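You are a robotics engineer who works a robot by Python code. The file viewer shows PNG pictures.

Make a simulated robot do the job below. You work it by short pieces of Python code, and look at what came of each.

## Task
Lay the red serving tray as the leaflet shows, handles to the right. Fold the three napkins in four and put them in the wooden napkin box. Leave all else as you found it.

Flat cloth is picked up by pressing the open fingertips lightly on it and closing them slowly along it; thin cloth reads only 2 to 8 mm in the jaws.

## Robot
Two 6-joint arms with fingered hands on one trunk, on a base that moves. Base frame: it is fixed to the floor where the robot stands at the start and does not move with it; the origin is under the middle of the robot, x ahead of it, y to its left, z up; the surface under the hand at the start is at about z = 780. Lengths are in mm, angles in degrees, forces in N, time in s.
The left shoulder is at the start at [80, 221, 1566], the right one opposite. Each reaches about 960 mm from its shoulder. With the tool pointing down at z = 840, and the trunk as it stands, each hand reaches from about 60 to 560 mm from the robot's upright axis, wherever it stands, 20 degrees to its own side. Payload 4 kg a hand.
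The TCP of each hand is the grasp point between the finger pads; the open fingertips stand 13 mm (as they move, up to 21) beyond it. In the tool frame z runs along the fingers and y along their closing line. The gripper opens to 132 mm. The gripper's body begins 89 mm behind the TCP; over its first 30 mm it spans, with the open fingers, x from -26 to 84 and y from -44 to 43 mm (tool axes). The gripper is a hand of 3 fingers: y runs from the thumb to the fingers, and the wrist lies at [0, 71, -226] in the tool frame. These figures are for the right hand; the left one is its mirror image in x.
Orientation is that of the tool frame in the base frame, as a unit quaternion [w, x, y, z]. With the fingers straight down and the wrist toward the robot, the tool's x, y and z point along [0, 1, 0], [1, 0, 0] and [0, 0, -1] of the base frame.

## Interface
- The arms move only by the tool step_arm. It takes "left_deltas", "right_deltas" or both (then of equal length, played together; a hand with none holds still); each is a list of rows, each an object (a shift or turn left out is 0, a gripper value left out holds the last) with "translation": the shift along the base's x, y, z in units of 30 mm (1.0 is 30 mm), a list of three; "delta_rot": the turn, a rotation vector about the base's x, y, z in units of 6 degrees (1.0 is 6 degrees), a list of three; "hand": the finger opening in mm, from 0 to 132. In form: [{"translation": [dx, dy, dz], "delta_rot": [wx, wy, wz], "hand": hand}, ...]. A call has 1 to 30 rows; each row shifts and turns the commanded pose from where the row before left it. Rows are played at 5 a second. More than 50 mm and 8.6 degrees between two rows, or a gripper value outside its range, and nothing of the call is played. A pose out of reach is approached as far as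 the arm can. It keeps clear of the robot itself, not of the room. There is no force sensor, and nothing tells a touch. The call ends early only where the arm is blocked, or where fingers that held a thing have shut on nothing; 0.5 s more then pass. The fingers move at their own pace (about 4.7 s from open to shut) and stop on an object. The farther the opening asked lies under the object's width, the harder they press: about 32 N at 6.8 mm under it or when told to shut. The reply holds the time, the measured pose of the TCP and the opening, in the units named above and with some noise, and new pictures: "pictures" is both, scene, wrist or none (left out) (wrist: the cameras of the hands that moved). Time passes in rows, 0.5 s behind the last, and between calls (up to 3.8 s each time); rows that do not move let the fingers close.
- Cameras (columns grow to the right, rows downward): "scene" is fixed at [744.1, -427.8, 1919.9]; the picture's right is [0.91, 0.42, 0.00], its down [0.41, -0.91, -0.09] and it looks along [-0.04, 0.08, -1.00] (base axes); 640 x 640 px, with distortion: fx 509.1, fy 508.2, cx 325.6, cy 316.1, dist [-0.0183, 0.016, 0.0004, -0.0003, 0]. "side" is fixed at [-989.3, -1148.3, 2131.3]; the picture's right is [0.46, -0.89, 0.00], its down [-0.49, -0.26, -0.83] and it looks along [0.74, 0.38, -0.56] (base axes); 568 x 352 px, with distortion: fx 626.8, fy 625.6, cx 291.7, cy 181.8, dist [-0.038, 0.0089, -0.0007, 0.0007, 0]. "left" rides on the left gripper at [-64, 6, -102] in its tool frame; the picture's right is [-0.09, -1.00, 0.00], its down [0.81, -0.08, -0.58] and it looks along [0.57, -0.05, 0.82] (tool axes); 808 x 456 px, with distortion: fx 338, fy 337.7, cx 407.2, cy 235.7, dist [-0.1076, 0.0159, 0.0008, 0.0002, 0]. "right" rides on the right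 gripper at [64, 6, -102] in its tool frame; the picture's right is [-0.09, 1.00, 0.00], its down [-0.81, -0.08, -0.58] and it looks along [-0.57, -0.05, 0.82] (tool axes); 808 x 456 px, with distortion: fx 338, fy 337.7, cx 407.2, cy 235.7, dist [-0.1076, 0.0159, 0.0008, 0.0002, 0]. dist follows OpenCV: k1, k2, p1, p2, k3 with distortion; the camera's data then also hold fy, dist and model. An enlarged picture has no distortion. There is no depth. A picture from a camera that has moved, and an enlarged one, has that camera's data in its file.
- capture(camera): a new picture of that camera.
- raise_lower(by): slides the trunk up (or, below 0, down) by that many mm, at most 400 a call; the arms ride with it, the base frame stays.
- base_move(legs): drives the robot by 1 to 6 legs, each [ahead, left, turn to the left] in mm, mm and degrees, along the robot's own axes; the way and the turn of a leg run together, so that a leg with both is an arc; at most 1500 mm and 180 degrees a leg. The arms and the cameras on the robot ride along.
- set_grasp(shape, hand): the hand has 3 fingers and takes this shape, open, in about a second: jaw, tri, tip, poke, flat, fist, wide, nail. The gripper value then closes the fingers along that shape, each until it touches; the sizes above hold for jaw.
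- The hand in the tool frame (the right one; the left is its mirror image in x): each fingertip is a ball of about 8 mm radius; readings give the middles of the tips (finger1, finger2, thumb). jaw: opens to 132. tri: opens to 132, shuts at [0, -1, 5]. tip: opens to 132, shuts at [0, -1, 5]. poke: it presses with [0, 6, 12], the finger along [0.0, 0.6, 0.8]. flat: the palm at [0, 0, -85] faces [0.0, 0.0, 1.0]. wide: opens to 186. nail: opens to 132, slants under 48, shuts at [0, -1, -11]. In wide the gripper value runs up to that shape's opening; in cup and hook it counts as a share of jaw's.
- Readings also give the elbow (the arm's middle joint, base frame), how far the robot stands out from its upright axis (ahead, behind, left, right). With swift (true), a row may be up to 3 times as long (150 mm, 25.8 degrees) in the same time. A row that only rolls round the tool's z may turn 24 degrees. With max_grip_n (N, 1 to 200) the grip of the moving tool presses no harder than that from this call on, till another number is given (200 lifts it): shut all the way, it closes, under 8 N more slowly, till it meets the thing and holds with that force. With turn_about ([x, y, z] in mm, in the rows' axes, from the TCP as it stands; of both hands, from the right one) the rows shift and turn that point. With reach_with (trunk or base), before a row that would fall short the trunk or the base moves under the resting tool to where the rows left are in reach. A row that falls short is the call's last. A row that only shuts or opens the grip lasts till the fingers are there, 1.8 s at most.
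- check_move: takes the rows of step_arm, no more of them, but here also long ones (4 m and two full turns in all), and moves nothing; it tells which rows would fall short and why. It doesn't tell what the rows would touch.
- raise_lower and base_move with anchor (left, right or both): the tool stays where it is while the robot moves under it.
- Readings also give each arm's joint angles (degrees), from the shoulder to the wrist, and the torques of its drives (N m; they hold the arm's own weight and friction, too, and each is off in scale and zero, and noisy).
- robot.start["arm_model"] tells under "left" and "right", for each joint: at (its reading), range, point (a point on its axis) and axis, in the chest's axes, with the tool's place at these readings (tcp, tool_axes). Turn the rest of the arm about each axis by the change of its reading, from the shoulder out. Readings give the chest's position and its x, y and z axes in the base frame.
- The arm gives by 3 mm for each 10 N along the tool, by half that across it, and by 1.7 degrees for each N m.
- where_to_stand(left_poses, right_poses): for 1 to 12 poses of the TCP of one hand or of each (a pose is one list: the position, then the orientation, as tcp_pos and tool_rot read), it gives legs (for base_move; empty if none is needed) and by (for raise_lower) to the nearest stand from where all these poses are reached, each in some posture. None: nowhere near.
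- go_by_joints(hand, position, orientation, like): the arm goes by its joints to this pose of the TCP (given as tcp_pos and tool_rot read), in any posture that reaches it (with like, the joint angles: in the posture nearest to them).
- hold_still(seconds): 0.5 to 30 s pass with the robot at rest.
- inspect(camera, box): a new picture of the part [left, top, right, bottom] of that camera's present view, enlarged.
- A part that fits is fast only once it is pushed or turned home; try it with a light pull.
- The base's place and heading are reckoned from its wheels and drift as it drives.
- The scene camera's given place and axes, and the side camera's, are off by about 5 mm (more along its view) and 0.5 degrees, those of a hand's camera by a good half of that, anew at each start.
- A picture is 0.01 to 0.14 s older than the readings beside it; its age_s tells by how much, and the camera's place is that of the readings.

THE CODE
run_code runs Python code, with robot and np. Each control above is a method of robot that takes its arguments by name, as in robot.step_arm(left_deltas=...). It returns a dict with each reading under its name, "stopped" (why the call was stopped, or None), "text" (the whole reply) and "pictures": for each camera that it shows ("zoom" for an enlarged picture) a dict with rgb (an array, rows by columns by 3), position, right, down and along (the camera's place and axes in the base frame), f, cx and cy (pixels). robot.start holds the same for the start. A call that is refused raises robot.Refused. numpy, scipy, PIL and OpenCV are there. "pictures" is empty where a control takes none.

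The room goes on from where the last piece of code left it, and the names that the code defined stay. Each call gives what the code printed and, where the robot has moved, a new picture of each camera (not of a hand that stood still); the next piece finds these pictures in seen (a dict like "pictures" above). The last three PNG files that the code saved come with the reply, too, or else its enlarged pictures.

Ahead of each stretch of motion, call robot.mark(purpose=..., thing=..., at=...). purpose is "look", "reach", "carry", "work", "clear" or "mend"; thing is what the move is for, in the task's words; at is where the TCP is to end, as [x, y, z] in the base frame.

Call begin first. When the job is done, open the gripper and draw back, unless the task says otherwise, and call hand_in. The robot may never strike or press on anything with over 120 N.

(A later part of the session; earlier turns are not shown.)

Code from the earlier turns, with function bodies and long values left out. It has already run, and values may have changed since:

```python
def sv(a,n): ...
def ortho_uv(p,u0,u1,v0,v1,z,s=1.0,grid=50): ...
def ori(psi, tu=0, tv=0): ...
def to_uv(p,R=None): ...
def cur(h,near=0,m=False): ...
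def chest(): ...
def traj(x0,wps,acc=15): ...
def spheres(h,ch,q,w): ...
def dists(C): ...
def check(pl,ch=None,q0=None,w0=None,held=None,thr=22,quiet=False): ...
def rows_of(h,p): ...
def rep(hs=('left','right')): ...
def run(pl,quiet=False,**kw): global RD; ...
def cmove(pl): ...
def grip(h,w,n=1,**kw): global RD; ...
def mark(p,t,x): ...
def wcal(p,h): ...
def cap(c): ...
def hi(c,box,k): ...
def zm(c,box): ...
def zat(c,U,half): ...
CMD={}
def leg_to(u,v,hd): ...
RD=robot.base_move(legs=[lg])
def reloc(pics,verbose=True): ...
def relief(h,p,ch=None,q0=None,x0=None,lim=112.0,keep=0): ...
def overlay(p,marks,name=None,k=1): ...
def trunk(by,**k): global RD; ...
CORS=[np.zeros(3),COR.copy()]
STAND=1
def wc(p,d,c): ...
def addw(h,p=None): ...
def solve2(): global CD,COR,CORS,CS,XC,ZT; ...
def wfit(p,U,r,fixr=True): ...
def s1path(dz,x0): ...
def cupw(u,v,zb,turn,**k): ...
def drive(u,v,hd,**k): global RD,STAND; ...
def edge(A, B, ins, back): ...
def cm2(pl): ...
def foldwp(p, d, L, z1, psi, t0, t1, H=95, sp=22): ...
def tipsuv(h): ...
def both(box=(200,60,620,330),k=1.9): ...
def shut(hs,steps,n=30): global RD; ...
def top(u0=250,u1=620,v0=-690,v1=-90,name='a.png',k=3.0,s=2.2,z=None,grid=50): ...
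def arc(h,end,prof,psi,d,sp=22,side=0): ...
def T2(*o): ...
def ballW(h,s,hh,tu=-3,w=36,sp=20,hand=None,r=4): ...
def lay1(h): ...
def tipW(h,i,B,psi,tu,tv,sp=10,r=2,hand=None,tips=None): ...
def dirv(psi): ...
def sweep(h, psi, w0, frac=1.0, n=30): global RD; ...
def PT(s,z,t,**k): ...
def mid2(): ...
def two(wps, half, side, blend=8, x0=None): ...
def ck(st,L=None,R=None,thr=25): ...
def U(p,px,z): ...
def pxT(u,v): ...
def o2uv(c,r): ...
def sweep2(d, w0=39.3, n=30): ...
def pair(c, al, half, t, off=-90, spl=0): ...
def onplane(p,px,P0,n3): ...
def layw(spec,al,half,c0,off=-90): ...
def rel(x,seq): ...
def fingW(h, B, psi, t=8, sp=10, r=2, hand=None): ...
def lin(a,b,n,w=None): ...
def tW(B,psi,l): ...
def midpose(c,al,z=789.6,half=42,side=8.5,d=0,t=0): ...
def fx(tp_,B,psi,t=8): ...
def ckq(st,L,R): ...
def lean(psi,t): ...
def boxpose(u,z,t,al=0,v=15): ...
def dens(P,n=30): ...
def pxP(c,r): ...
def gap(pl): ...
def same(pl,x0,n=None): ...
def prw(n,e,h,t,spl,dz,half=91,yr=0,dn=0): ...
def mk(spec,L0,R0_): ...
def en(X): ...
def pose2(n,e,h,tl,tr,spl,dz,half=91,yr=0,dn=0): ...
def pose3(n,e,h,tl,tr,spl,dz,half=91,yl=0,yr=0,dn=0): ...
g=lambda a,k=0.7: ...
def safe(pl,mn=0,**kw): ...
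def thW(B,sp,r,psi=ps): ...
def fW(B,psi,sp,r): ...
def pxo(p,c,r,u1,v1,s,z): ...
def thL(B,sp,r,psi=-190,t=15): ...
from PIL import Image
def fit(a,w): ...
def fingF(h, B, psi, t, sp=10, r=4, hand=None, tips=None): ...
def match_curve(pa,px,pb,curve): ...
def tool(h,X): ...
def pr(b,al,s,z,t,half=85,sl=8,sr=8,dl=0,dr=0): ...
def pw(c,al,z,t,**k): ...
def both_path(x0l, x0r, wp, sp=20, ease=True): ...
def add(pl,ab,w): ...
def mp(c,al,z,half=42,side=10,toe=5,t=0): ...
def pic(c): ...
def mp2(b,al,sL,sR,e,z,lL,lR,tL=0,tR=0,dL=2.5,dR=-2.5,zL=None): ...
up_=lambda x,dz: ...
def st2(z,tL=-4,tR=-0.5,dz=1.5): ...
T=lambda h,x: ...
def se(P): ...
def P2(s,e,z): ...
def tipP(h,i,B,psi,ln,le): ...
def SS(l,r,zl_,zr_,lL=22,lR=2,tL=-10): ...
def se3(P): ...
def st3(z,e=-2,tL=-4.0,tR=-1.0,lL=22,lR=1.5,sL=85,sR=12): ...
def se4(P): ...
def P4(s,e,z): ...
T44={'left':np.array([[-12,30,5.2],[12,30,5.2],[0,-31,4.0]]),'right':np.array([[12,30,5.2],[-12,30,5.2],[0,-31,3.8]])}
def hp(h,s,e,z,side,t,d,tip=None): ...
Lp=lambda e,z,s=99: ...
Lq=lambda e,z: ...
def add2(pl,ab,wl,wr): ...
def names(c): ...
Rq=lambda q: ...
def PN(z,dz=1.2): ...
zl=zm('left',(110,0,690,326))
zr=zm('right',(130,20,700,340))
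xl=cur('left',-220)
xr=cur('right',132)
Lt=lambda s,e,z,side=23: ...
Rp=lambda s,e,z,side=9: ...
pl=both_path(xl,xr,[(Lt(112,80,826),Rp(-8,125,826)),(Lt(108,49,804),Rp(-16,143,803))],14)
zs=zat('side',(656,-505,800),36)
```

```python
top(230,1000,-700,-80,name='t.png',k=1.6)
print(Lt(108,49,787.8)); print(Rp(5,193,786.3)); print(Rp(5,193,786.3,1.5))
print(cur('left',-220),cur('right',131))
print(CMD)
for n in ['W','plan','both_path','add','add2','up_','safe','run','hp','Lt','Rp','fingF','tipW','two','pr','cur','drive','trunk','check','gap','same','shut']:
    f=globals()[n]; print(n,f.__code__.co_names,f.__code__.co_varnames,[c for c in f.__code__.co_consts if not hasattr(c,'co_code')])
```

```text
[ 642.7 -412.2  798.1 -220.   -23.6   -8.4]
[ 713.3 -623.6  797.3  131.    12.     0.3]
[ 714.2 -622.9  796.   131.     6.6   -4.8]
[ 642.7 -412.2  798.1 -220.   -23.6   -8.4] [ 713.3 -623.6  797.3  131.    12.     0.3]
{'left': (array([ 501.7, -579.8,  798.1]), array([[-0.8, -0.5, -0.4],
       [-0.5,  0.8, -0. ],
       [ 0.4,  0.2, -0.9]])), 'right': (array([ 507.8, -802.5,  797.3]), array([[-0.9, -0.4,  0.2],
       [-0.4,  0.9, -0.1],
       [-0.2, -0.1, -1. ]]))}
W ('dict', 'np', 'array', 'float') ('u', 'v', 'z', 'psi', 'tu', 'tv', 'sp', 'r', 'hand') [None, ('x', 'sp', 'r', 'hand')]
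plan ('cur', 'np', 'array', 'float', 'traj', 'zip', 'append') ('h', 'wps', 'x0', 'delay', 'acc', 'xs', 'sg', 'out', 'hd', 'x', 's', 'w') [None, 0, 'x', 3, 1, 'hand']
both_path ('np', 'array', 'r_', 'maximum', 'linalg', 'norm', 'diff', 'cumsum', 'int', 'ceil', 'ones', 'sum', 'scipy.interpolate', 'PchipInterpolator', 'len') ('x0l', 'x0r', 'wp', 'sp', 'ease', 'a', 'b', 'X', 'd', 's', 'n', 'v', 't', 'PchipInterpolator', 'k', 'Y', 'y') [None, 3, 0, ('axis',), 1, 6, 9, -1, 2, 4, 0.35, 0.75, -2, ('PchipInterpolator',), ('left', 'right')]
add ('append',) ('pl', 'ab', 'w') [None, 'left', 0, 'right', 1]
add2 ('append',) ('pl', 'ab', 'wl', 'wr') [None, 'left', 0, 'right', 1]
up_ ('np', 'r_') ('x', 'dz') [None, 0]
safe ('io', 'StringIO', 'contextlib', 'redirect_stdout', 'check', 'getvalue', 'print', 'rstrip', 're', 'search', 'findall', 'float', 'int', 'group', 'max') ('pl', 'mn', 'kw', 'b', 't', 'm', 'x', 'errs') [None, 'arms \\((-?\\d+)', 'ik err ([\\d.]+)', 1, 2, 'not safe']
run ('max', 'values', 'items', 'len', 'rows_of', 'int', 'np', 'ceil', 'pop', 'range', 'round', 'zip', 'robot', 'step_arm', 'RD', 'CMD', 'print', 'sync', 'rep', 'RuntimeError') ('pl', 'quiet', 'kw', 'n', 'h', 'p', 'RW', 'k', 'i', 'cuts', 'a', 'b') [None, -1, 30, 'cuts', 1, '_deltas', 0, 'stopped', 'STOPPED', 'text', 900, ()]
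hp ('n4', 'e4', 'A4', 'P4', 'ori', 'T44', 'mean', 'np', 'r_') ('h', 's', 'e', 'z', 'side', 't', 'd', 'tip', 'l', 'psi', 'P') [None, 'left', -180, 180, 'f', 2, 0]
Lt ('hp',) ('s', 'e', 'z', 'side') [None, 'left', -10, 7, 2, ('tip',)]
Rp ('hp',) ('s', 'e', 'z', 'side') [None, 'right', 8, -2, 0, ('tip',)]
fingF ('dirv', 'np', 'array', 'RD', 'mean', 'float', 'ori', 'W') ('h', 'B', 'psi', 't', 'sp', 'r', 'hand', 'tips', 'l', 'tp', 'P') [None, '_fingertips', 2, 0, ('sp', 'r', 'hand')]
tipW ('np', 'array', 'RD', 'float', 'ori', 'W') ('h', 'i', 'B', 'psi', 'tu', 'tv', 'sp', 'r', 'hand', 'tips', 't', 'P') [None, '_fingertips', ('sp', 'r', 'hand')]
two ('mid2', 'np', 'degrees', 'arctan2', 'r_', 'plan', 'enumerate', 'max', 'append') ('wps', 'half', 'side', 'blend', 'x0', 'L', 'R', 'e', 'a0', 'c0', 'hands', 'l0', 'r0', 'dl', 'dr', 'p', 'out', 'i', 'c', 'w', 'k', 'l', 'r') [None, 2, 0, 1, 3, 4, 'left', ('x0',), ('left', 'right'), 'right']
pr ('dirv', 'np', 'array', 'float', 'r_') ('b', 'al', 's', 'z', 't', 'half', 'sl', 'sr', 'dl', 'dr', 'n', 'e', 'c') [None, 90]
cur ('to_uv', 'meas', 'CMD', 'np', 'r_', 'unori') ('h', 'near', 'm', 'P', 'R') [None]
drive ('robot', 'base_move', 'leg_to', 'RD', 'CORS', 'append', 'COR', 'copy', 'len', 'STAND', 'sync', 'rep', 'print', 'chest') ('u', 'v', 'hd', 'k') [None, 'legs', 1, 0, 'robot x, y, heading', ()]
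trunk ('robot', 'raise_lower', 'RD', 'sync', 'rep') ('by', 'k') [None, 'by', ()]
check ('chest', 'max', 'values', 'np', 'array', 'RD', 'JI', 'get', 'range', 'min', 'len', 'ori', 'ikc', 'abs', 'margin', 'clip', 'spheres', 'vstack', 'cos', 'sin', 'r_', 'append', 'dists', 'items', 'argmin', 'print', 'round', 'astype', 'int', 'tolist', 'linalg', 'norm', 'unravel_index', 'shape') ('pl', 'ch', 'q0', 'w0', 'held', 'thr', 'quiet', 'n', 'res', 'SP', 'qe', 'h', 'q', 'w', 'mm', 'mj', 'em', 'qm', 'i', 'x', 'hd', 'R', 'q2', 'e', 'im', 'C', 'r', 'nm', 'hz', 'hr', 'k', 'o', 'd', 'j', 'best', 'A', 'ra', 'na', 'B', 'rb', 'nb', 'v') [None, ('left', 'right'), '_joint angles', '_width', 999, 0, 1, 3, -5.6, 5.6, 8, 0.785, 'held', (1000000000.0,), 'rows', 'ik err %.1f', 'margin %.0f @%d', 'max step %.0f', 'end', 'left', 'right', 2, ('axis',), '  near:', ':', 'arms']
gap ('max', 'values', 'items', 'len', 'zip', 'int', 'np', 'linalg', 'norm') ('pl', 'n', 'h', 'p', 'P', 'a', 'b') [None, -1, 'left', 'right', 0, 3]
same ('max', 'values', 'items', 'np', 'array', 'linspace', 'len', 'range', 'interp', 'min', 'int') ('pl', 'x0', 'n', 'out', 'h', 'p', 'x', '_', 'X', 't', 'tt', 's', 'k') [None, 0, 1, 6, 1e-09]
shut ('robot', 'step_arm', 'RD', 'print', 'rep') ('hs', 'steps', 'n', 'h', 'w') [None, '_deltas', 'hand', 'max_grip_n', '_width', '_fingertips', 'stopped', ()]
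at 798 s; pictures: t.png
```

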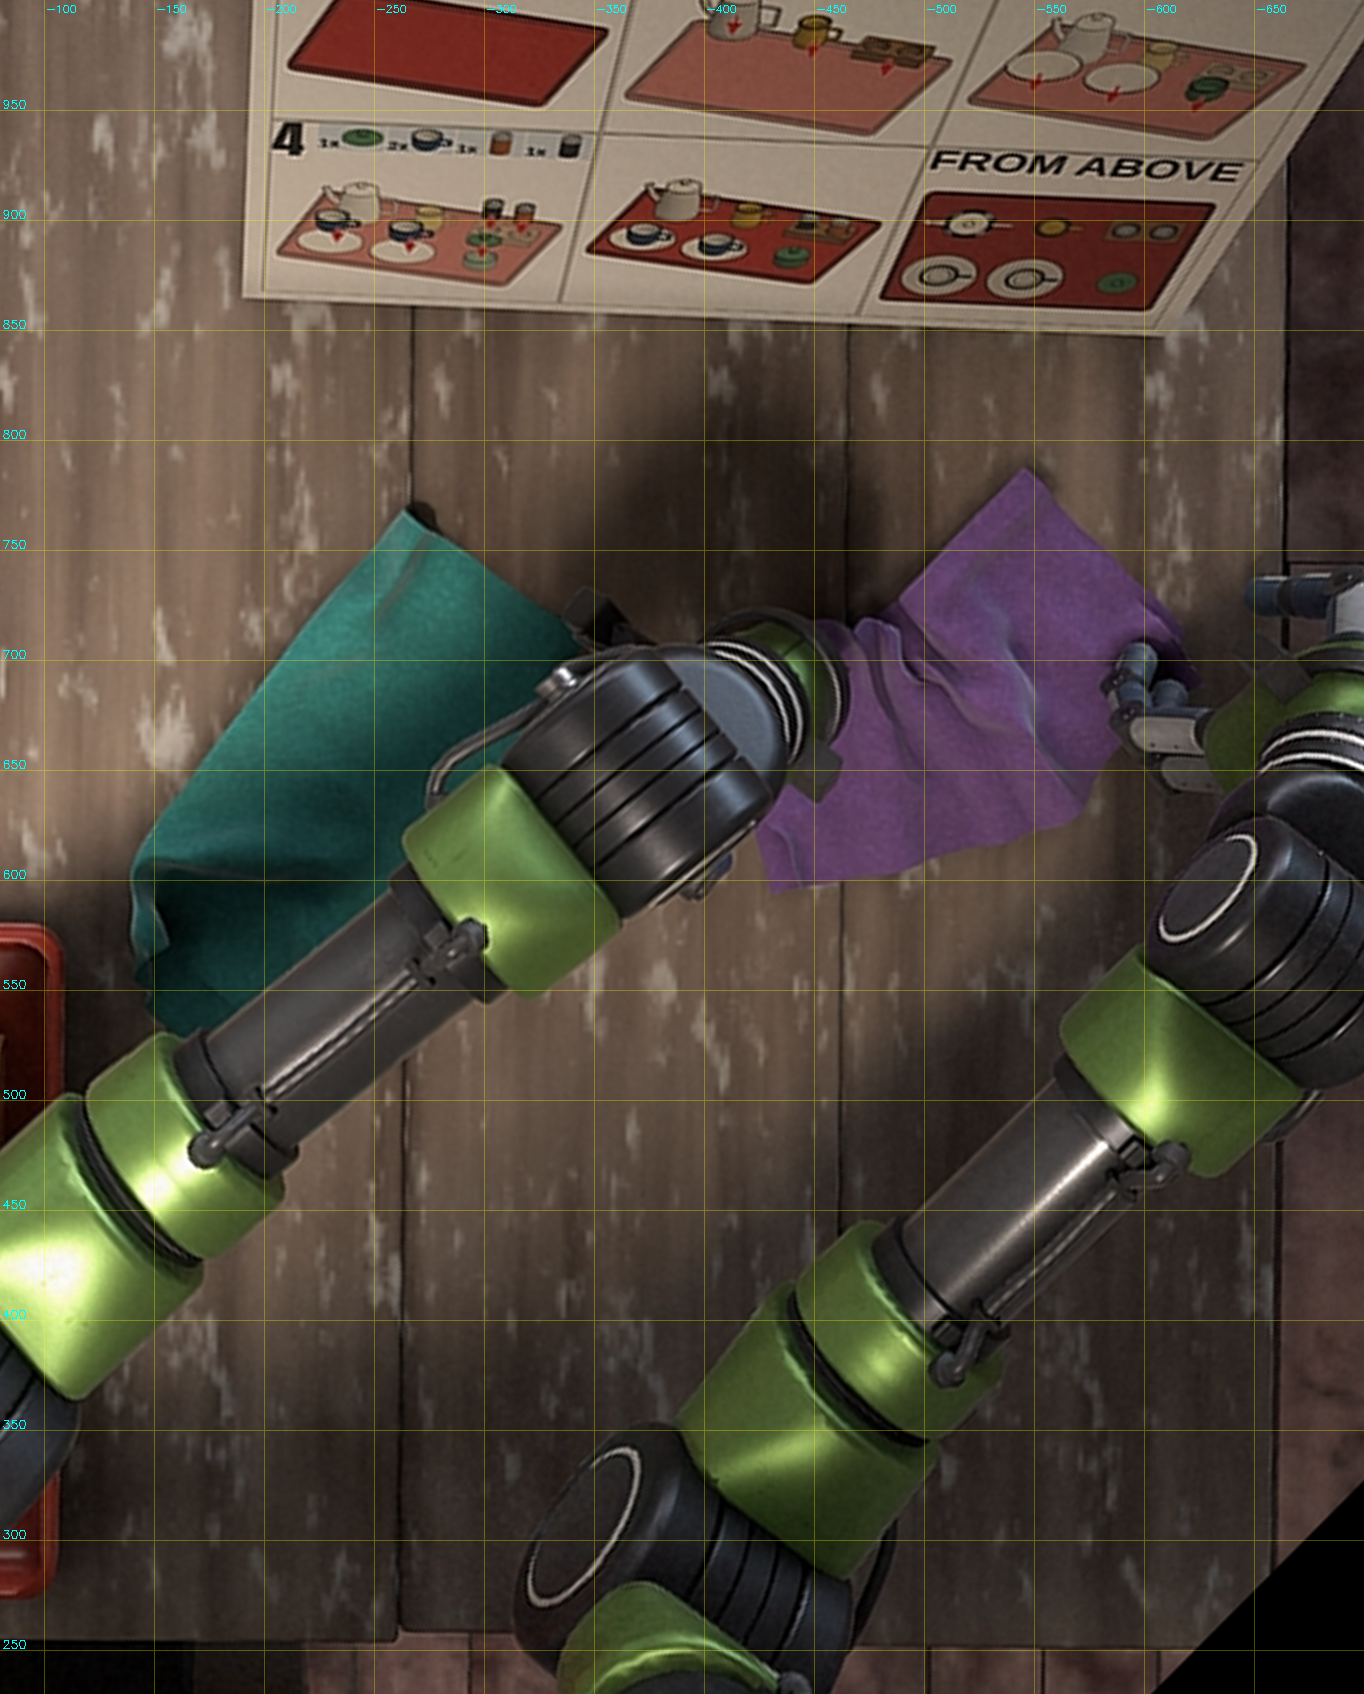

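```python
xl=cur('left',-220); xr=cur('right',131)
R1=Rp(5,193,786.0,2.0)
print(tool('right',R1) if False else '')
pl=both_path(xl,xr,[(xl,R1),(Lt(90,26,787.6),R1),(Lt(70,0,787.6),R1)],sp=9)
print(len(pl['left']))
for a,b in zip(pl['left'],pl['right']): print(a,b)
safe(pl)
```

```text
10
(array([ 642.6, -412.2,  798.1, -220. ,  -23.6,   -8.4]), None) (array([ 714.1, -622.9,  795.8,  131. ,    6.9,   -4.5]), None)
(array([ 640. , -411.8,  798.1, -220. ,  -23.6,   -8.4]), None) (array([ 714.1, -622.9,  795.8,  131. ,    6.9,   -4.5]), None)
(array([ 632. , -410.5,  798. , -220. ,  -23.6,   -8.4]), None) (array([ 714.1, -622.9,  795.8,  131. ,    6.9,   -4.5]), None)
(array([ 621.9, -408.9,  797.9, -220. ,  -23.6,   -8.4]), None) (array([ 714.1, -622.9,  795.8,  131. ,    6.9,   -4.5]), None)
(array([ 612.9, -407.5,  797.9, -220. ,  -23.6,   -8.4]), None) (array([ 714.1, -622.9,  795.8,  131. ,    6.9,   -4.5]), None)
(array([ 605.3, -406.3,  797.9, -220. ,  -23.6,   -8.4]), None) (array([ 714.1, -622.9,  795.8,  131. ,    6.9,   -4.5]), None)
(array([ 597.6, -405. ,  797.9, -220. ,  -23.6,   -8.4]), None) (array([ 714.1, -622.9,  795.8,  131. ,    6.9,   -4.5]), None)
(array([ 589.9, -403.7,  797.9, -220. ,  -23.6,   -8.4]), None) (array([ 714.1, -622.9,  795.8,  131. ,    6.9,   -4.5]), None)
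(array([ 584.1, -402.7,  797.9, -220. ,  -23.6,   -8.4]), None) (array([ 714.1, -622.9,  795.8,  131. ,    6.9,   -4.5]), None)
(array([ 581.4, -402.3,  797.9, -220. ,  -23.6,   -8.4]), None) (array([ 714.1, -622.9,  795.8,  131. ,    6.9,   -4.5]), None)
left rows 10 ik err 0.0 margin 6 @0 [-50, 35, 57, 15, -62, -166] max step 3 end [-54, 27, 71, 12, -66, -160]
right rows 10 ik err 0.0 margin 10 @0 [34, 5, 101, -11, -59, -162] max step 9 end [34, 5, 101, -11, -59, -162]
  near: {'l:table': (-1, 'tip', 8), 'r:table': (-3, 'tip', 0)} arms (58, 'palm', 'fore', 9)
at 798 s; pictures: none, as the robot has not moved
```

```python
mark('mend','purple napkin',Lt(70,0,787.6)[:3])
pl['left'].insert(0,(xl.copy(),None)); pl['right'].insert(0,((xr+R1)/2,None))
run(pl)
print(tipsuv('left'),tipsuv('right'))
top(480,860,-700,-300,name='t.png',k=2.6)
both()
```

```text
left [ 582.9 -402.3  800.6  139.9  -23.2   -8.8] off [ 1.4 -0.   2.7 -0.1  0.4 -0.5] w 43.1 q [-54, 26, 74, 12, -67, -160]
right [ 714.1 -622.9  798.6  131.2    6.9   -4.4] off [-0.   0.1  2.8  0.2  0.   0.1] w 43.7 q [34, 4, 102, -11, -60, -163]
t 801.2 chest z 1324.7 stopped None
[[ 565.1 -374.9  797.3]
 [ 552.3 -391.8  807.1]
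 [ 602.9 -422.5  791.3]] [[ 685.7 -609.2  788.8]
 [ 704.1 -593.   790.2]
 [ 734.5 -646.2  798.8]]
at 801 s; pictures: scene, right, left, side, t.png, a.png
```

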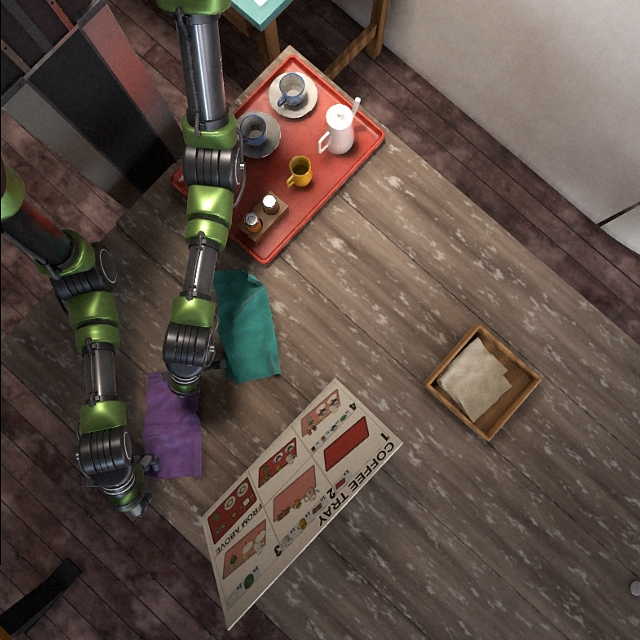

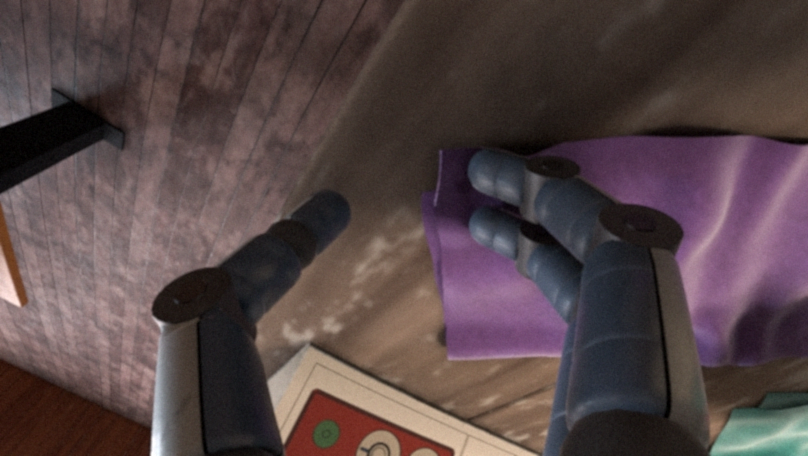

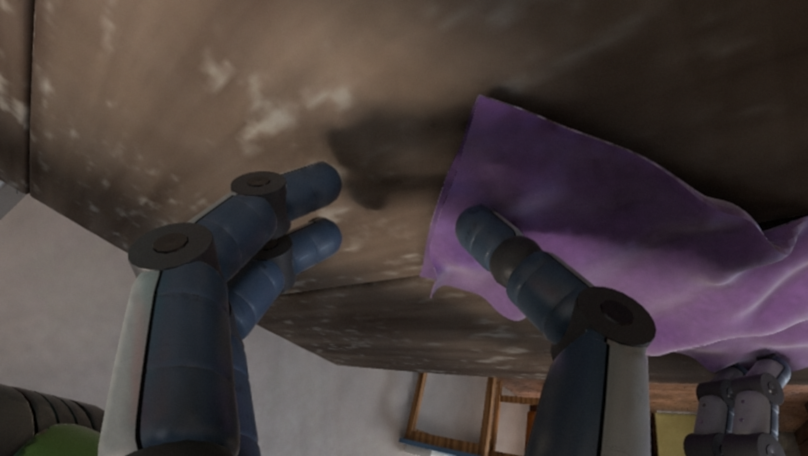

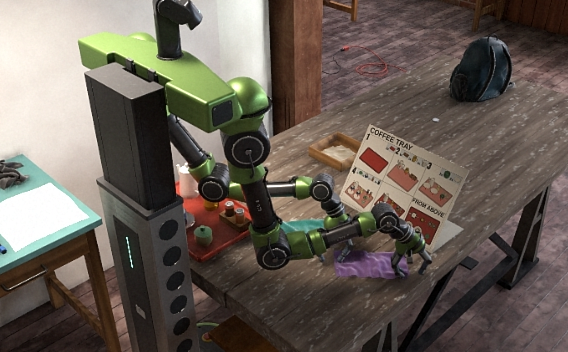

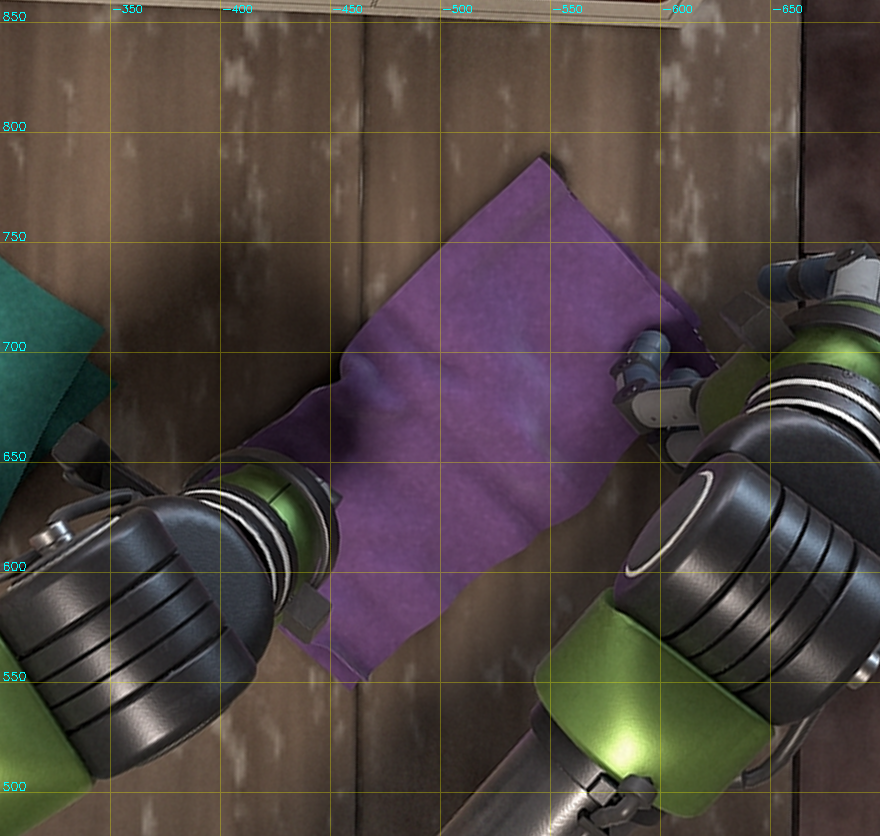

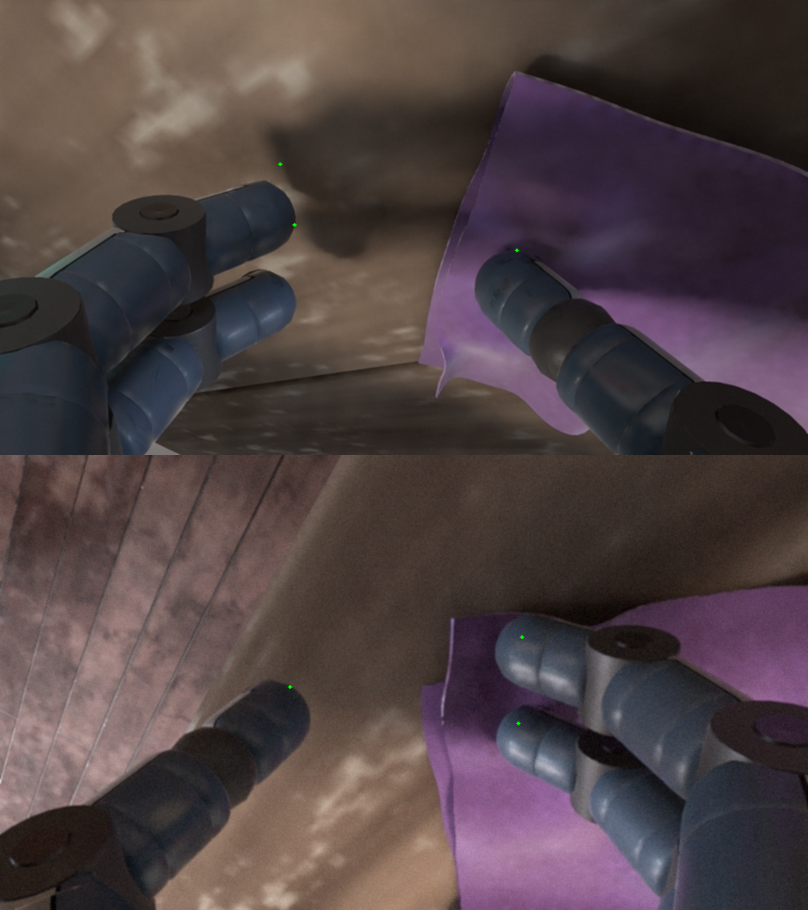

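```python
p=robot.capture(camera='left')['pictures']['left']
for nm,px,z in [('Fn',(480,95),790),('Dc',(421,276),783),('A',(432,299),790),('hump',(765,228),785)]:
    P=U(p,px,z); print(nm,P,se4(P))
ps=robot.capture(camera='scene')['pictures']['scene']
zat('side',(660,-500,785),170)
zm('left',(380,60,808,400))
```

```text
Fn [ 630.5 -373.2  790. ] (124.8, -17.3)
Dc [ 546.7 -461.7  783. ] (3.2, -9.7)
A [ 546.1 -476.6  790. ] (-7.4, 0.8)
hump [ 694.7 -461.4  785. ] (111.6, 91.0)
at 801 s; pictures: 1574_zoom.png, 1575_zoom.png
```

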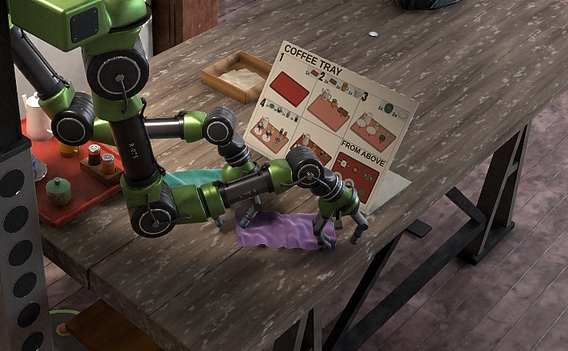

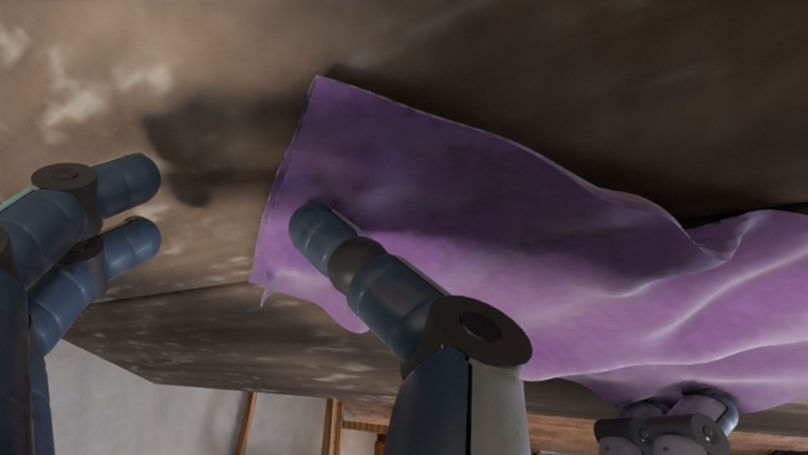

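```python
print(T44)
print(RD['left_fingertips'],RD['right_fingertips'])
print([ (k,RD[k]) for k in RD if 'stand' in k or 'robot' in k])
print('origin uv',to_uv(np.array([0,0,0.]),np.eye(3))[0])
print(STAND)
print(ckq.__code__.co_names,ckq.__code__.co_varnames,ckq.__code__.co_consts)
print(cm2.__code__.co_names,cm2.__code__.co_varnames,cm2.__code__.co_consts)
print(boxpose(1100,900,38))
print(ori(-180,38,-10),ori(180,38,10))
for nm,px,z in [('teal table corner',(262,28),760),('black beam',(72,568),0),('leg',(272,55),0)]:
    print(nm,U(ps,px,z))
```

```text
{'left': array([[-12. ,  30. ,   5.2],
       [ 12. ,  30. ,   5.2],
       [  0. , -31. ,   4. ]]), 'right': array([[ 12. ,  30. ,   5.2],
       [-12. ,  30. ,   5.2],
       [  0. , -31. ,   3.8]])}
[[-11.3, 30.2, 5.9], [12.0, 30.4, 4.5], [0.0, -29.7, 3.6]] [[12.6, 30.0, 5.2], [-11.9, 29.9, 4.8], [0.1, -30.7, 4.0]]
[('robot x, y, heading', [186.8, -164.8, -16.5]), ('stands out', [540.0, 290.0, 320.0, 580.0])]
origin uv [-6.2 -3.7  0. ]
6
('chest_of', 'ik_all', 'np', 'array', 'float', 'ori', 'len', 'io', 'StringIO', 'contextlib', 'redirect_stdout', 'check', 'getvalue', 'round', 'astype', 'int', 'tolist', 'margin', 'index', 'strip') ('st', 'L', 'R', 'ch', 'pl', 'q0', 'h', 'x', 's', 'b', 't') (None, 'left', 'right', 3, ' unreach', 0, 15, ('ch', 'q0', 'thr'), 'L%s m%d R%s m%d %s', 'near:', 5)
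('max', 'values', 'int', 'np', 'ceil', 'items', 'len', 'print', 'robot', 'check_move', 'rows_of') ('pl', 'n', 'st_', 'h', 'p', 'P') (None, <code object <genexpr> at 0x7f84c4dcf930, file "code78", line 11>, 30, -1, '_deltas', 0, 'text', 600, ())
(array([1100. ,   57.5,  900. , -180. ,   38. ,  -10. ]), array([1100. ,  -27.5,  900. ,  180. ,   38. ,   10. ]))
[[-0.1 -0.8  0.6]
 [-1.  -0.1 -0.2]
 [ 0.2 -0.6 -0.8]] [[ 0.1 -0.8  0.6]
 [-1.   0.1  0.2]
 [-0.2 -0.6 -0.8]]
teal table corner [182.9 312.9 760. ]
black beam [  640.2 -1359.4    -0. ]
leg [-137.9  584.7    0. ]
at 801 s; pictures: none, as the robot has not moved
```

```python
top(-900,500,-1200,500,name='t.png',k=0.7,z=0,grid=100)
from PIL import Image
Image.fromarray(g(robot.start['pictures']['scene']['rgb'],0.6)).resize((960,960)).save('s0.png')
Image.fromarray(robot.start['pictures']['side']['rgb']).resize((1136,704)).save('s1.png')
```

```text
Traceback (most recent call last):
  File "code353", line 1, in <module>
    top(-900,500,-1200,500,name='t.png',k=0.7,z=0,grid=100)
    ~~~^^^^^^^^^^^^^^^^^^^^^^^^^^^^^^^^^^^^^^^^^^^^^^^^^^^^
  File "code83", line 4, in top
    p=hi('scene',[*a,*b],k); sv(ortho_uv(p,u0,u1,v0,v1,z or ZT+1,s,grid),name); return p
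  File "code6", line 12, in hires
    tiles.append(zoom(cam,[int(x0),int(y0),int(x0+tw),int(y0+th)]))
                 ~~~~^^^^^^^^^^^^^^^^^^^^^^^^^^^^^^^^^^^^^^^^^^^^^
  File "code2", line 3, in zoom
    return robot.inspect(camera=cam,box=box)['pictures']['zoom']
           ~~~~~~~~~~~~~^^^^^^^^^^^^^^^^^^^^
Refused: -201 is not a number from 0 to 640
at 801 s; pictures: none, as the robot has not moved
```

```python
from PIL import Image
a=ortho_uv(ps,-900,500,-1300,600,0.1,0.55,100)
b=ortho_uv(robot.start['pictures']['scene'],-900,500,-1300,600,0.1,0.55,100)
sv(np.vstack([np.asarray(a),np.asarray(b)]),'t.png')
Image.fromarray(robot.start['pictures']['side']['rgb']).resize((1136,704)).save('s1.png')
```

```text
at 801 s; pictures: t.png, s1.png
```

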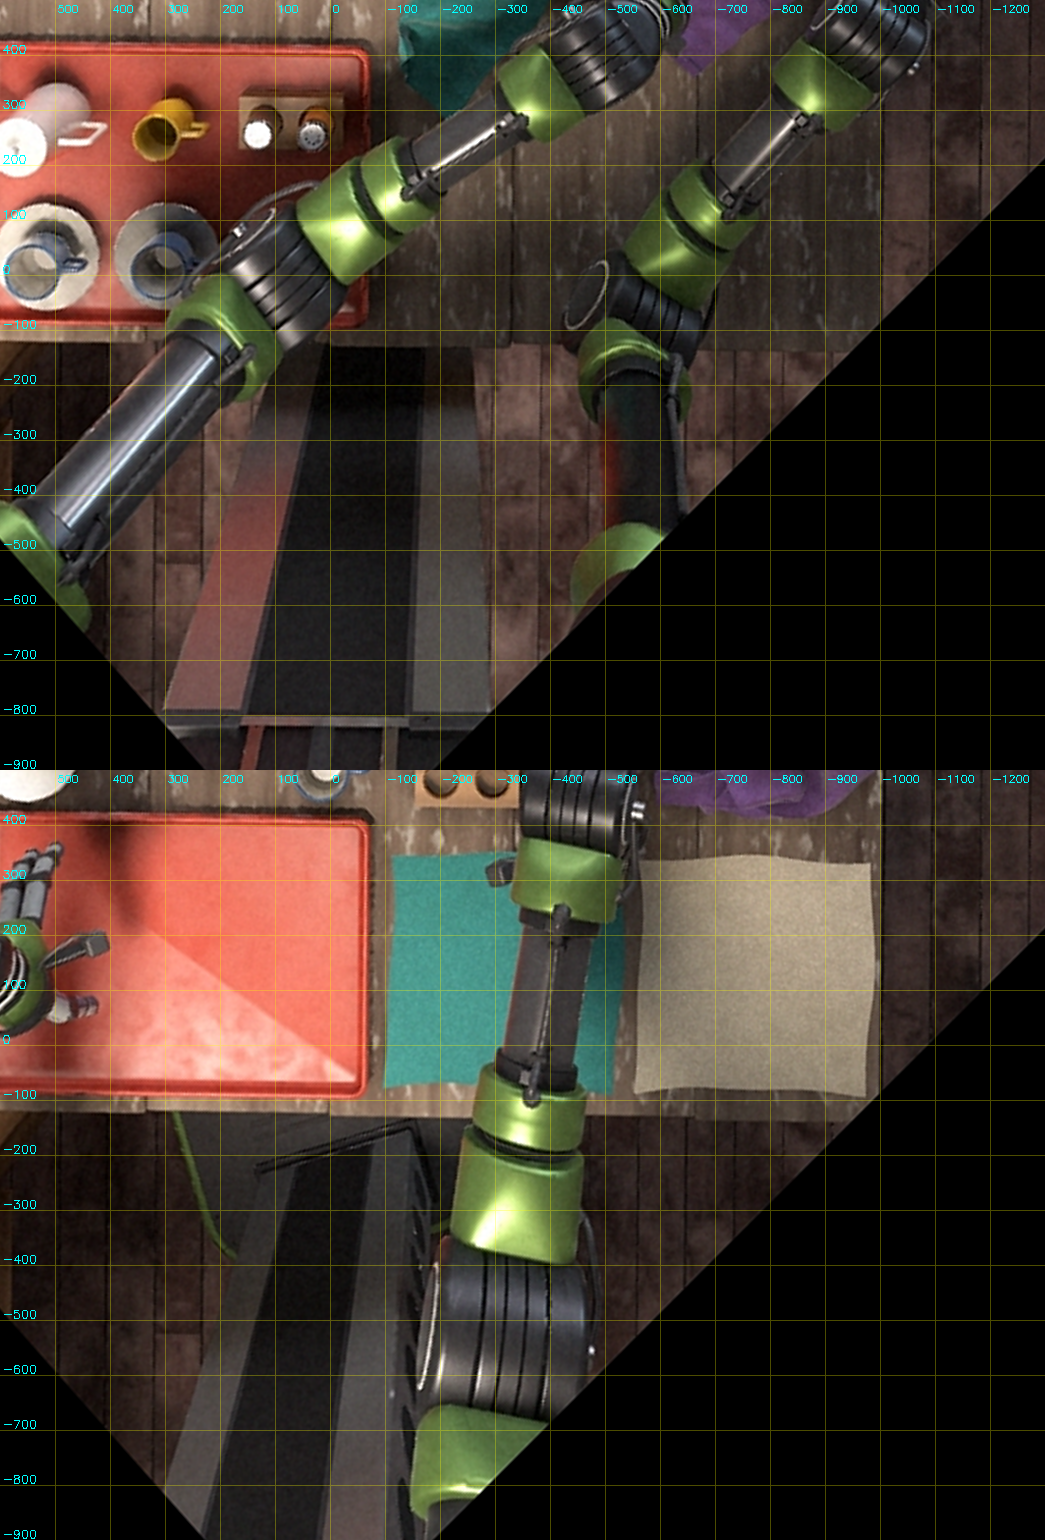

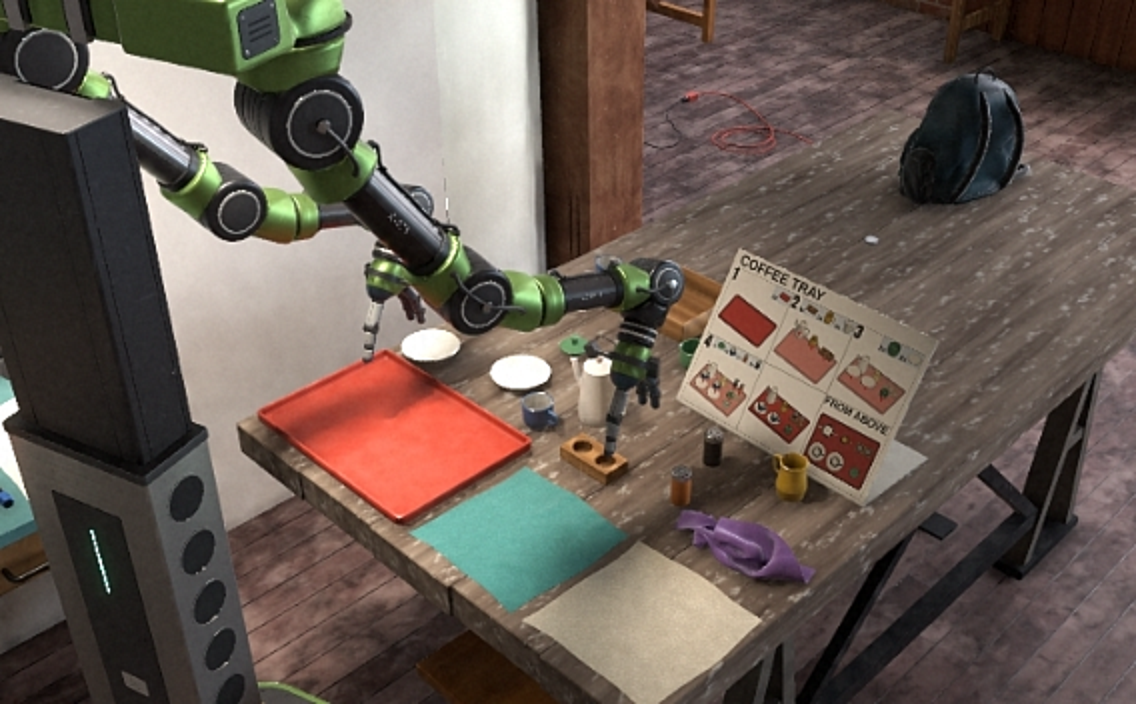

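```python
p0=robot.start['pictures']['side']
for z in (0,100,200,300,450,600):
    print(z,[U(p0,px,z)[:2] for px in [(209,333),(235,315),(240,351),(274,351)]])
print('base green',U(p0,(150,345),200),U(p0,(150,345),300))
pp=zm('side',(100,250,330,352))
print(CORS if len(str(CORS))<600 else '')
```

```text
0 [array([526.6, 252.9]), array([682.6, 253.4]), array([555.3,  75.2]), array([659.6, -30.5])]
100 [array([473.3, 175.9]), array([622. , 176.4]), array([500.6,   6.6]), array([600. , -94.2])]
200 [array([419.9,  99. ]), array([561.3,  99.5]), array([445.9, -62. ]), array([ 540.4, -157.8])]
300 [array([366.6,  22. ]), array([500.6,  22.5]), array([ 391.2, -130.7]), array([ 480.8, -221.5])]
450 [array([286.5, -93.4]), array([409.6, -93. ]), array([ 309.1, -233.6]), array([ 391.4, -317. ])]
600 [array([ 206.5, -208.9]), array([ 318.6, -208.5]), array([ 227.1, -336.5]), array([ 302.1, -412.5])]
base green [212.5 217.1 200. ] [169.9 134.1 300. ]
[array([0., 0., 0.]), array([ 0.7, -1.2,  0.2]), array([-1.2, -1.2,  0. ]), array([ 1.1,  4.1, -0.3]), array([ 1.4,  4.6, -0.5]), array([-2.7,  1.6, -0.3]), array([-7. , -1.7, -0.1])]
at 801 s; pictures: 1576_zoom.png
```

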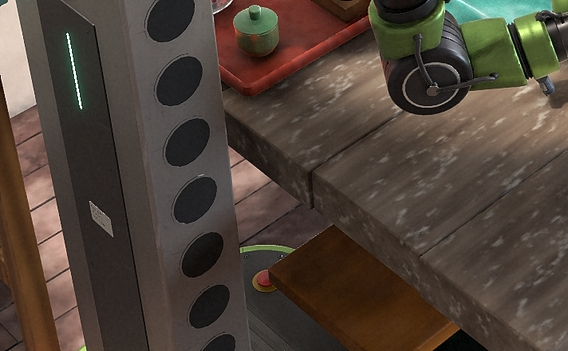

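```python
def tipsT(h,w):
    s=1 if h=='right' else -1
    return np.array([[12*s,8+w/2,5.2],[-12*s,8+w/2,5.2],[0,-9-w/2,4.]])
def fpose(h,B,al,t,side,w,which='f'):
    """TCP pose that puts the middle of the two fingertips (or thumb) at B; thumb forward along heading al, lean t forward, side inward"""
    psi=al+(-180 if h=='left' else 180)
    n=np.array(dirv(al))[:2]; e=np.array(dirv(al+90))[:2]
    l=t*n+(-side if h=='left' else side)*e
    T=tipsT(h,w); tp=T[:2].mean(0) if which=='f' else T[which]
    P=np.array(B,float)-ori(psi,l[0],l[1])@tp
    return np.r_[P,psi,l]
for su in (-120,-170,-220):
  for cz in (1200,1260,1325):
    st=(su,-420,0,cz)
    Rw=np.array([su+430,-640,900,180,35,5.])
    print(su,cz)
    print('  press',ckq(st,fpose('left',(623,-458,786.5),-47,32,0,44),Rw))
    print('  dragend',ckq(st,fpose('left',(274,-420,786.5),0,32,0,44),Rw))
    print('  low',ckq(st,fpose('left',(235,-378,748),0,38,10,75),fpose('right',(235,-462,748),0,38,10,75)))
```

```text
-120 1200
  press L[-15, 33, 72, 45, -46, 134] m37 R[6, -23, 156, 10, -58, 177] m-8 {'l:table': (-2, 'tip', 0)} arms (265, 'wrist', 'fing', 0)
  dragend L[-55, -12, 132, -55, -71, -131] m15 R[6, -23, 156, 10, -58, 177] m-8 {'l:table': (-2, 'tip', 0)} arms (107, 'wrist', 'wrist', 0)
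  low L[-52, -30, 135, -62, -53, -110] m11 R[-51, -31, 136, -62, -53, -110] m11 {'l:table': (1, 'tip', 0), 'r:table': (2, 'tip', 0)} arms (12, 'wrist', 'wrist', 0)
-120 1260
  press L[-15, 32, 64, 53, -40, 124] m47 R[6, -30, 148, 12, -44, 174] m-1 {'l:table': (-2, 'tip', 0)} arms (265, 'wrist', 'fing', 0)
  dragend L[-55, -16, 124, -59, -65, -121] m23 R[6, -30, 148, 12, -44, 174] m-1 {'l:table': (-2, 'tip', 0)} arms (107, 'wrist', 'wrist', 0)
  low L[-52, -31, 126, -70, -49, -98] m21 R[-51, -31, 126, -70, -48, -98] m20 {'l:table': (1, 'tip', 0), 'r:table': (2, 'tip', 0)} arms (12, 'wrist', 'wrist', 0)
-120 1325
  press L[-15, 34, 50, 66, -34, 107] m34 R[6, -34, 138, 17, -31, 168] m3 {'l:table': (-2, 'tip', 0)} arms (264, 'elbow', 'wrist', 0)
  dragend L[-55, -17, 114, -64, -60, -110] m33 R[6, -34, 138, 17, -31, 168] m3 {'l:table': (-2, 'tip', 0)} arms (107, 'wrist', 'wrist', 0)
  low L[-52, -30, 114, -79, -46, -84] m32 R[-51, -30, 114, -79, -46, -84] m32 {'l:table': (1, 'tip', 0), 'r:table': (2, 'tip', 0)} arms (12, 'wrist', 'wrist', 0)
-170 1200
  press L[-14, 42, 56, 51, -42, 126] m39 R[6, -23, 156, 10, -58, 177] m-8 {'l:table': (-2, 'tip', 0)} arms (279, 'elbow', 'wrist', 0)
  dragend L[-47, -7, 127, -50, -66, -136] m19 R[6, -23, 156, 10, -58, 177] m-8 {'l:table': (-2, 'tip', 0)} arms (111, 'wrist', 'wrist', 0)
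  low L[-41, -24, 132, -53, -46, -120] m15 R[-41, -24, 132, -53, -46, -120] m14 {'l:table': (1, 'tip', 0), 'r:table': (2, 'tip', 0)} arms (12, 'wrist', 'wrist', 0)
-170 1260
  press L[-13, 43, 44, 62, -36, 111] m28 R[6, -30, 148, 12, -44, 174] m-1 {'l:table': (-2, 'tip', 0)} arms (270, 'elbow', 'wrist', 0)
  dragend L[-47, -11, 119, -54, -59, -126] m27 R[6, -30, 148, 12, -44, 174] m-1 {'l:table': (-2, 'tip', 0)} arms (111, 'wrist', 'wrist', 0)
  low L[-41, -25, 122, -63, -41, -107] m24 R[-41, -26, 123, -62, -40, -107] m24 {'l:table': (1, 'tip', 0), 'r:table': (2, 'tip', 0)} arms (12, 'wrist', 'wrist', 0)
-170 1325
  press left unreach
  dragend L[-47, -12, 110, -60, -53, -115] m37 R[6, -34, 138, 17, -31, 168] m3 {'l:table': (-2, 'tip', 0)} arms (111, 'wrist', 'wrist', 0)
  low L[-41, -24, 111, -75, -37, -91] m35 R[-41, -25, 111, -75, -36, -91] m35 {'l:table': (1, 'tip', 0), 'r:table': (2, 'tip', 0)} arms (12, 'wrist', 'wrist', 0)
-220 1200
  press L[-13, 57, 27, 67, -36, 106] m11 R[6, -23, 156, 10, -58, 177] m-8 {'l:table': (-2, 'tip', 0)} arms (272, 'elbow', 'palm', 0)
  dragend L[-41, -2, 122, -45, -62, -140] m25 R[6, -23, 156, 10, -58, 177] m-8 {'l:table': (-2, 'tip', 0)} arms (119, 'wrist', 'palm', 0)
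  low L[-34, -17, 127, -45, -42, -128] m19 R[-33, -18, 127, -44, -42, -128] m19 {'l:table': (1, 'tip', 0), 'r:table': (2, 'tip', 0)} arms (12, 'wrist', 'wrist', 0)
-220 1260
  press left unreach
  dragend L[-41, -5, 114, -49, -55, -131] m32 R[6, -30, 148, 12, -44, 174] m-1 {'l:table': (-2, 'tip', 0)} arms (119, 'wrist', 'palm', 0)
  low L[-34, -19, 118, -55, -36, -115] m28 R[-33, -19, 118, -54, -35, -116] m28 {'l:table': (1, 'tip', 0), 'r:table': (2, 'tip', 0)} arms (12, 'wrist', 'wrist', 0)
-220 1325
  press left unreach
  dragend L[-41, -6, 105, -56, -48, -120] m42 R[6, -34, 138, 17, -31, 168] m3 {'l:table': (-2, 'tip', 0)} arms (119, 'wrist', 'palm', 0)
  low L[-34, -18, 107, -69, -30, -98] m40 R[-33, -19, 107, -69, -30, -98] m39 {'l:table': (1, 'tip', 0), 'r:table': (2, 'tip', 0)} arms (12, 'wrist', 'wrist', 0)
at 801 s; pictures: none, as the robot has not moved
```

```python
xl=cur('left',-220); xr=cur('right',131)
c0=chest()[0]
for d in (355,385,415,455):
    L=fpose('left',(c0[0]+d,c0[1]+42,748),0,38,10,75); R=fpose('right',(c0[0]+d,c0[1]-42,748),0,38,10,75)
    pl=both_path(xl,xr,[(up_(L,150)+[80,40,0,0,0,0],up_(R,150)+[80,-80,0,0,0,0]),(L,R)],sp=30)
    print(d); cm2(pl)
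```

```text
355
right hand would fall short: row 5, 6, 7, 8, 9, 10, 11 (row 5: joint 6 at its end (1 is at the shoulder); short by 11.0 mm and 2.0 degrees; another posture of the arm reaches the last pose; with reach_with the robot looks for a place from which the rows are in reach)
left fingertips at the last pose, as now bent (base frame): [[558.0, -221.0, 754.0], [549.0, -243.0, 759.0], [598.0, -242.0, 795.0]]
right fingertips at the last pose, as now bent (base frame): [[526.0, -326.0, 756.0], [531.0, -303.0, 759.0], [573.0, -332.0, 796.0]]
385
right hand would fall short: row 6, 7, 8, 9, 10, 11 (row 6: joint 6 at its end (1 is at the shoulder); short by 31.0 mm and 6.0 degrees; another posture of the arm reaches the last pose; with reach_with the robot looks for a place from which the rows are in reach)
left fingertips at the last pose, as now bent (base frame): [[587.0, -230.0, 754.0], [578.0, -252.0, 759.0], [627.0, -250.0, 795.0]]
right fingertips at the last pose, as now bent (base frame): [[554.0, -335.0, 756.0], [560.0, -312.0, 759.0], [601.0, -341.0, 796.0]]
415
right hand would fall short: row 7, 8, 9, 10 (row 7: joint 6 at its end (1 is at the shoulder); short by 18.0 mm and 4.0 degrees; another posture of the arm reaches the last pose; with reach_with the robot looks for a place from which the rows are in reach)
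left fingertips at the last pose, as now bent (base frame): [[615.0, -239.0, 754.0], [607.0, -261.0, 759.0], [656.0, -259.0, 795.0]]
right fingertips at the last pose, as now bent (base frame): [[583.0, -344.0, 756.0], [589.0, -321.0, 759.0], [630.0, -349.0, 796.0]]
455
right hand would fall short: row 9, 10 (row 9: joint 6 at its end (1 is at the shoulder); short by 6.0 mm and 2.0 degrees; the last pose is in reach with the trunk moved by 50.0 mm; with reach_with the robot looks for a place from which the rows are in reach)
left fingertips at the last pose, as now bent (base frame): [[653.0, -250.0, 754.0], [645.0, -272.0, 759.0], [694.0, -271.0, 795.0]]
right fingertips at the last pose, as now bent (base frame): [[622.0, -356.0, 755.0], [627.0, -333.0, 759.0], [669.0, -361.0, 795.0]]
at 801 s; pictures: scene, side
```

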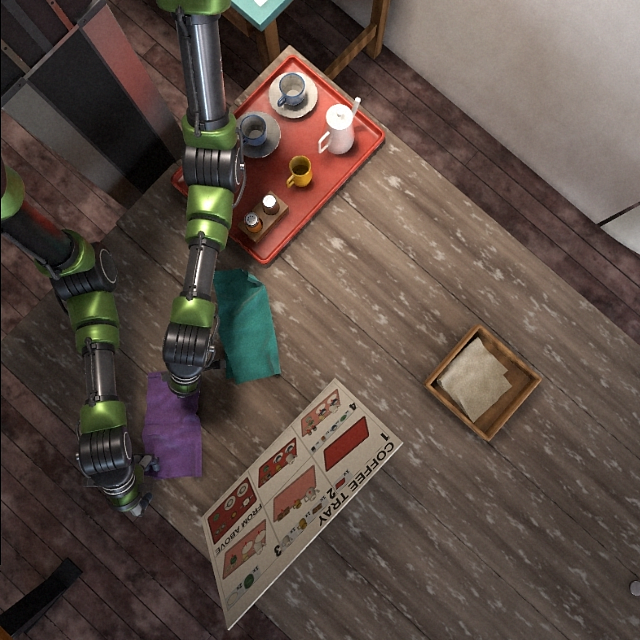

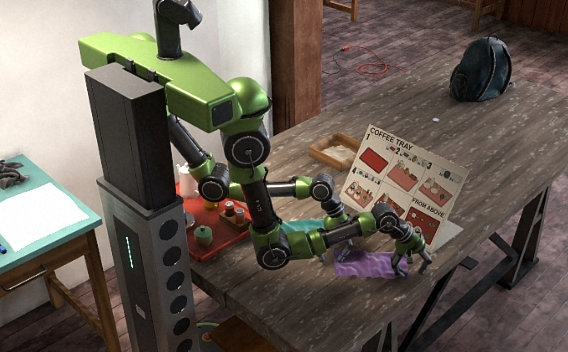

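```python
for d in (355,385,415,455):
    L=fpose('left',(c0[0]+d,c0[1]+42,748),0,38,10,75); R=fpose('right',(c0[0]+d,c0[1]-42,748),0,38,10,75)
    Lw=np.r_[c0[0]+520,c0[1]+40,900,-195,20,-12]
    Rw=np.r_[c0[0]+480,c0[1]-200,900,152,22,0]
    pl=both_path(xl,xr,[(up_(xl,60),up_(xr,60)),(Lw,Rw),(L,R)],sp=30)
    print(d); check(pl); cm2(pl)
```

```text
355
left rows 24 ik err 4.6 margin 0 @12 [-26, 2, 120, 1, -68, -172] max step 19 end [-51, -29, 114, -79, -45, -85]
right rows 24 ik err 0.0 margin 8 @3 [34, 7, 110, -10, -70, -164] max step 11 end [-50, -30, 115, -79, -45, -84]
  near: {'l:stand': (-36, 'fing', 23), 'l:bowl': (-9, 'wrist', 23), 'l:blk': (-3, 'palm', 23), 'l:org': (-17, 'palm', 23), 'l:table': (-33, 'tip', 23), 'l:rimF': (-4, 'fing', 22), 'l:rimR': (13, 'fing', 23), 'r:table': (-33, 'tip', 23)} arms (12, 'wrist', 'wrist', 23)
every row is in reach
left fingertips at the last pose, as now bent (base frame): [[558.0, -221.0, 754.0], [549.0, -243.0, 759.0], [599.0, -242.0, 795.0]]
right fingertips at the last pose, as now bent (base frame): [[526.0, -326.0, 755.0], [531.0, -303.0, 759.0], [573.0, -332.0, 795.0]]
385
left rows 24 ik err 5.0 margin 0 @12 [-27, 2, 120, 2, -69, -172] max step 19 end [-45, -26, 112, -76, -39, -89]
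right rows 24 ik err 0.0 margin 8 @3 [34, 7, 110, -10, -70, -164] max step 11 end [-43, -27, 113, -77, -39, -88]
  near: {'l:stand': (-9, 'fing', 23), 'l:bowl': (8, 'wrist', 23), 'l:blk': (0, 'flange', 23), 'l:org': (-6, 'flange', 23), 'l:table': (-33, 'tip', 23), 'l:rimF': (-12, 'fing', 22), 'l:rimR': (14, 'fing', 23), 'r:table': (-33, 'tip', 23)} arms (12, 'wrist', 'wrist', 23)
every row is in reach
left fingertips at the last pose, as now bent (base frame): [[587.0, -230.0, 754.0], [578.0, -251.0, 759.0], [627.0, -250.0, 795.0]]
right fingertips at the last pose, as now bent (base frame): [[554.0, -335.0, 756.0], [560.0, -312.0, 759.0], [602.0, -341.0, 796.0]]
415
left rows 24 ik err 5.1 margin 0 @12 [-27, 2, 120, 2, -69, -172] max step 18 end [-40, -23, 110, -73, -35, -93]
right rows 24 ik err 0.0 margin 8 @3 [34, 7, 110, -10, -70, -164] max step 10 end [-38, -23, 111, -74, -34, -93]
  near: {'l:stand': (15, 'fing', 23), 'l:blk': (-13, 'wrist', 23), 'l:org': (-14, 'wrist', 23), 'l:table': (-33, 'tip', 23), 'l:rimF': (-4, 'fing', 23), 'l:rimR': (16, 'fing', 23), 'r:table': (-33, 'tip', 23)} arms (12, 'wrist', 'wrist', 23)
every row is in reach
left fingertips at the last pose, as now bent (base frame): [[615.0, -239.0, 754.0], [607.0, -261.0, 759.0], [656.0, -259.0, 795.0]]
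right fingertips at the last pose, as now bent (base frame): [[583.0, -344.0, 755.0], [589.0, -321.0, 759.0], [630.0, -349.0, 796.0]]
455
left rows 23 ik err 5.1 margin 0 @12 [-26, 1, 120, 2, -67, -172] max step 17 end [-34, -18, 106, -69, -30, -99]
right rows 23 ik err 0.0 margin 8 @3 [34, 7, 110, -10, -70, -164] max step 9 end [-33, -19, 107, -69, -29, -99]
  near: {'l:blk': (-16, 'wrist', 22), 'l:org': (-17, 'wrist', 22), 'l:table': (-33, 'tip', 22), 'r:table': (-33, 'tip', 22)} arms (12, 'wrist', 'wrist', 22)
every row is in reach
left fingertips at the last pose, as now bent (base frame): [[654.0, -250.0, 754.0], [645.0, -272.0, 759.0], [694.0, -271.0, 795.0]]
right fingertips at the last pose, as now bent (base frame): [[622.0, -355.0, 756.0], [627.0, -332.0, 759.0], [669.0, -361.0, 796.0]]
at 801 s; pictures: scene, side
```

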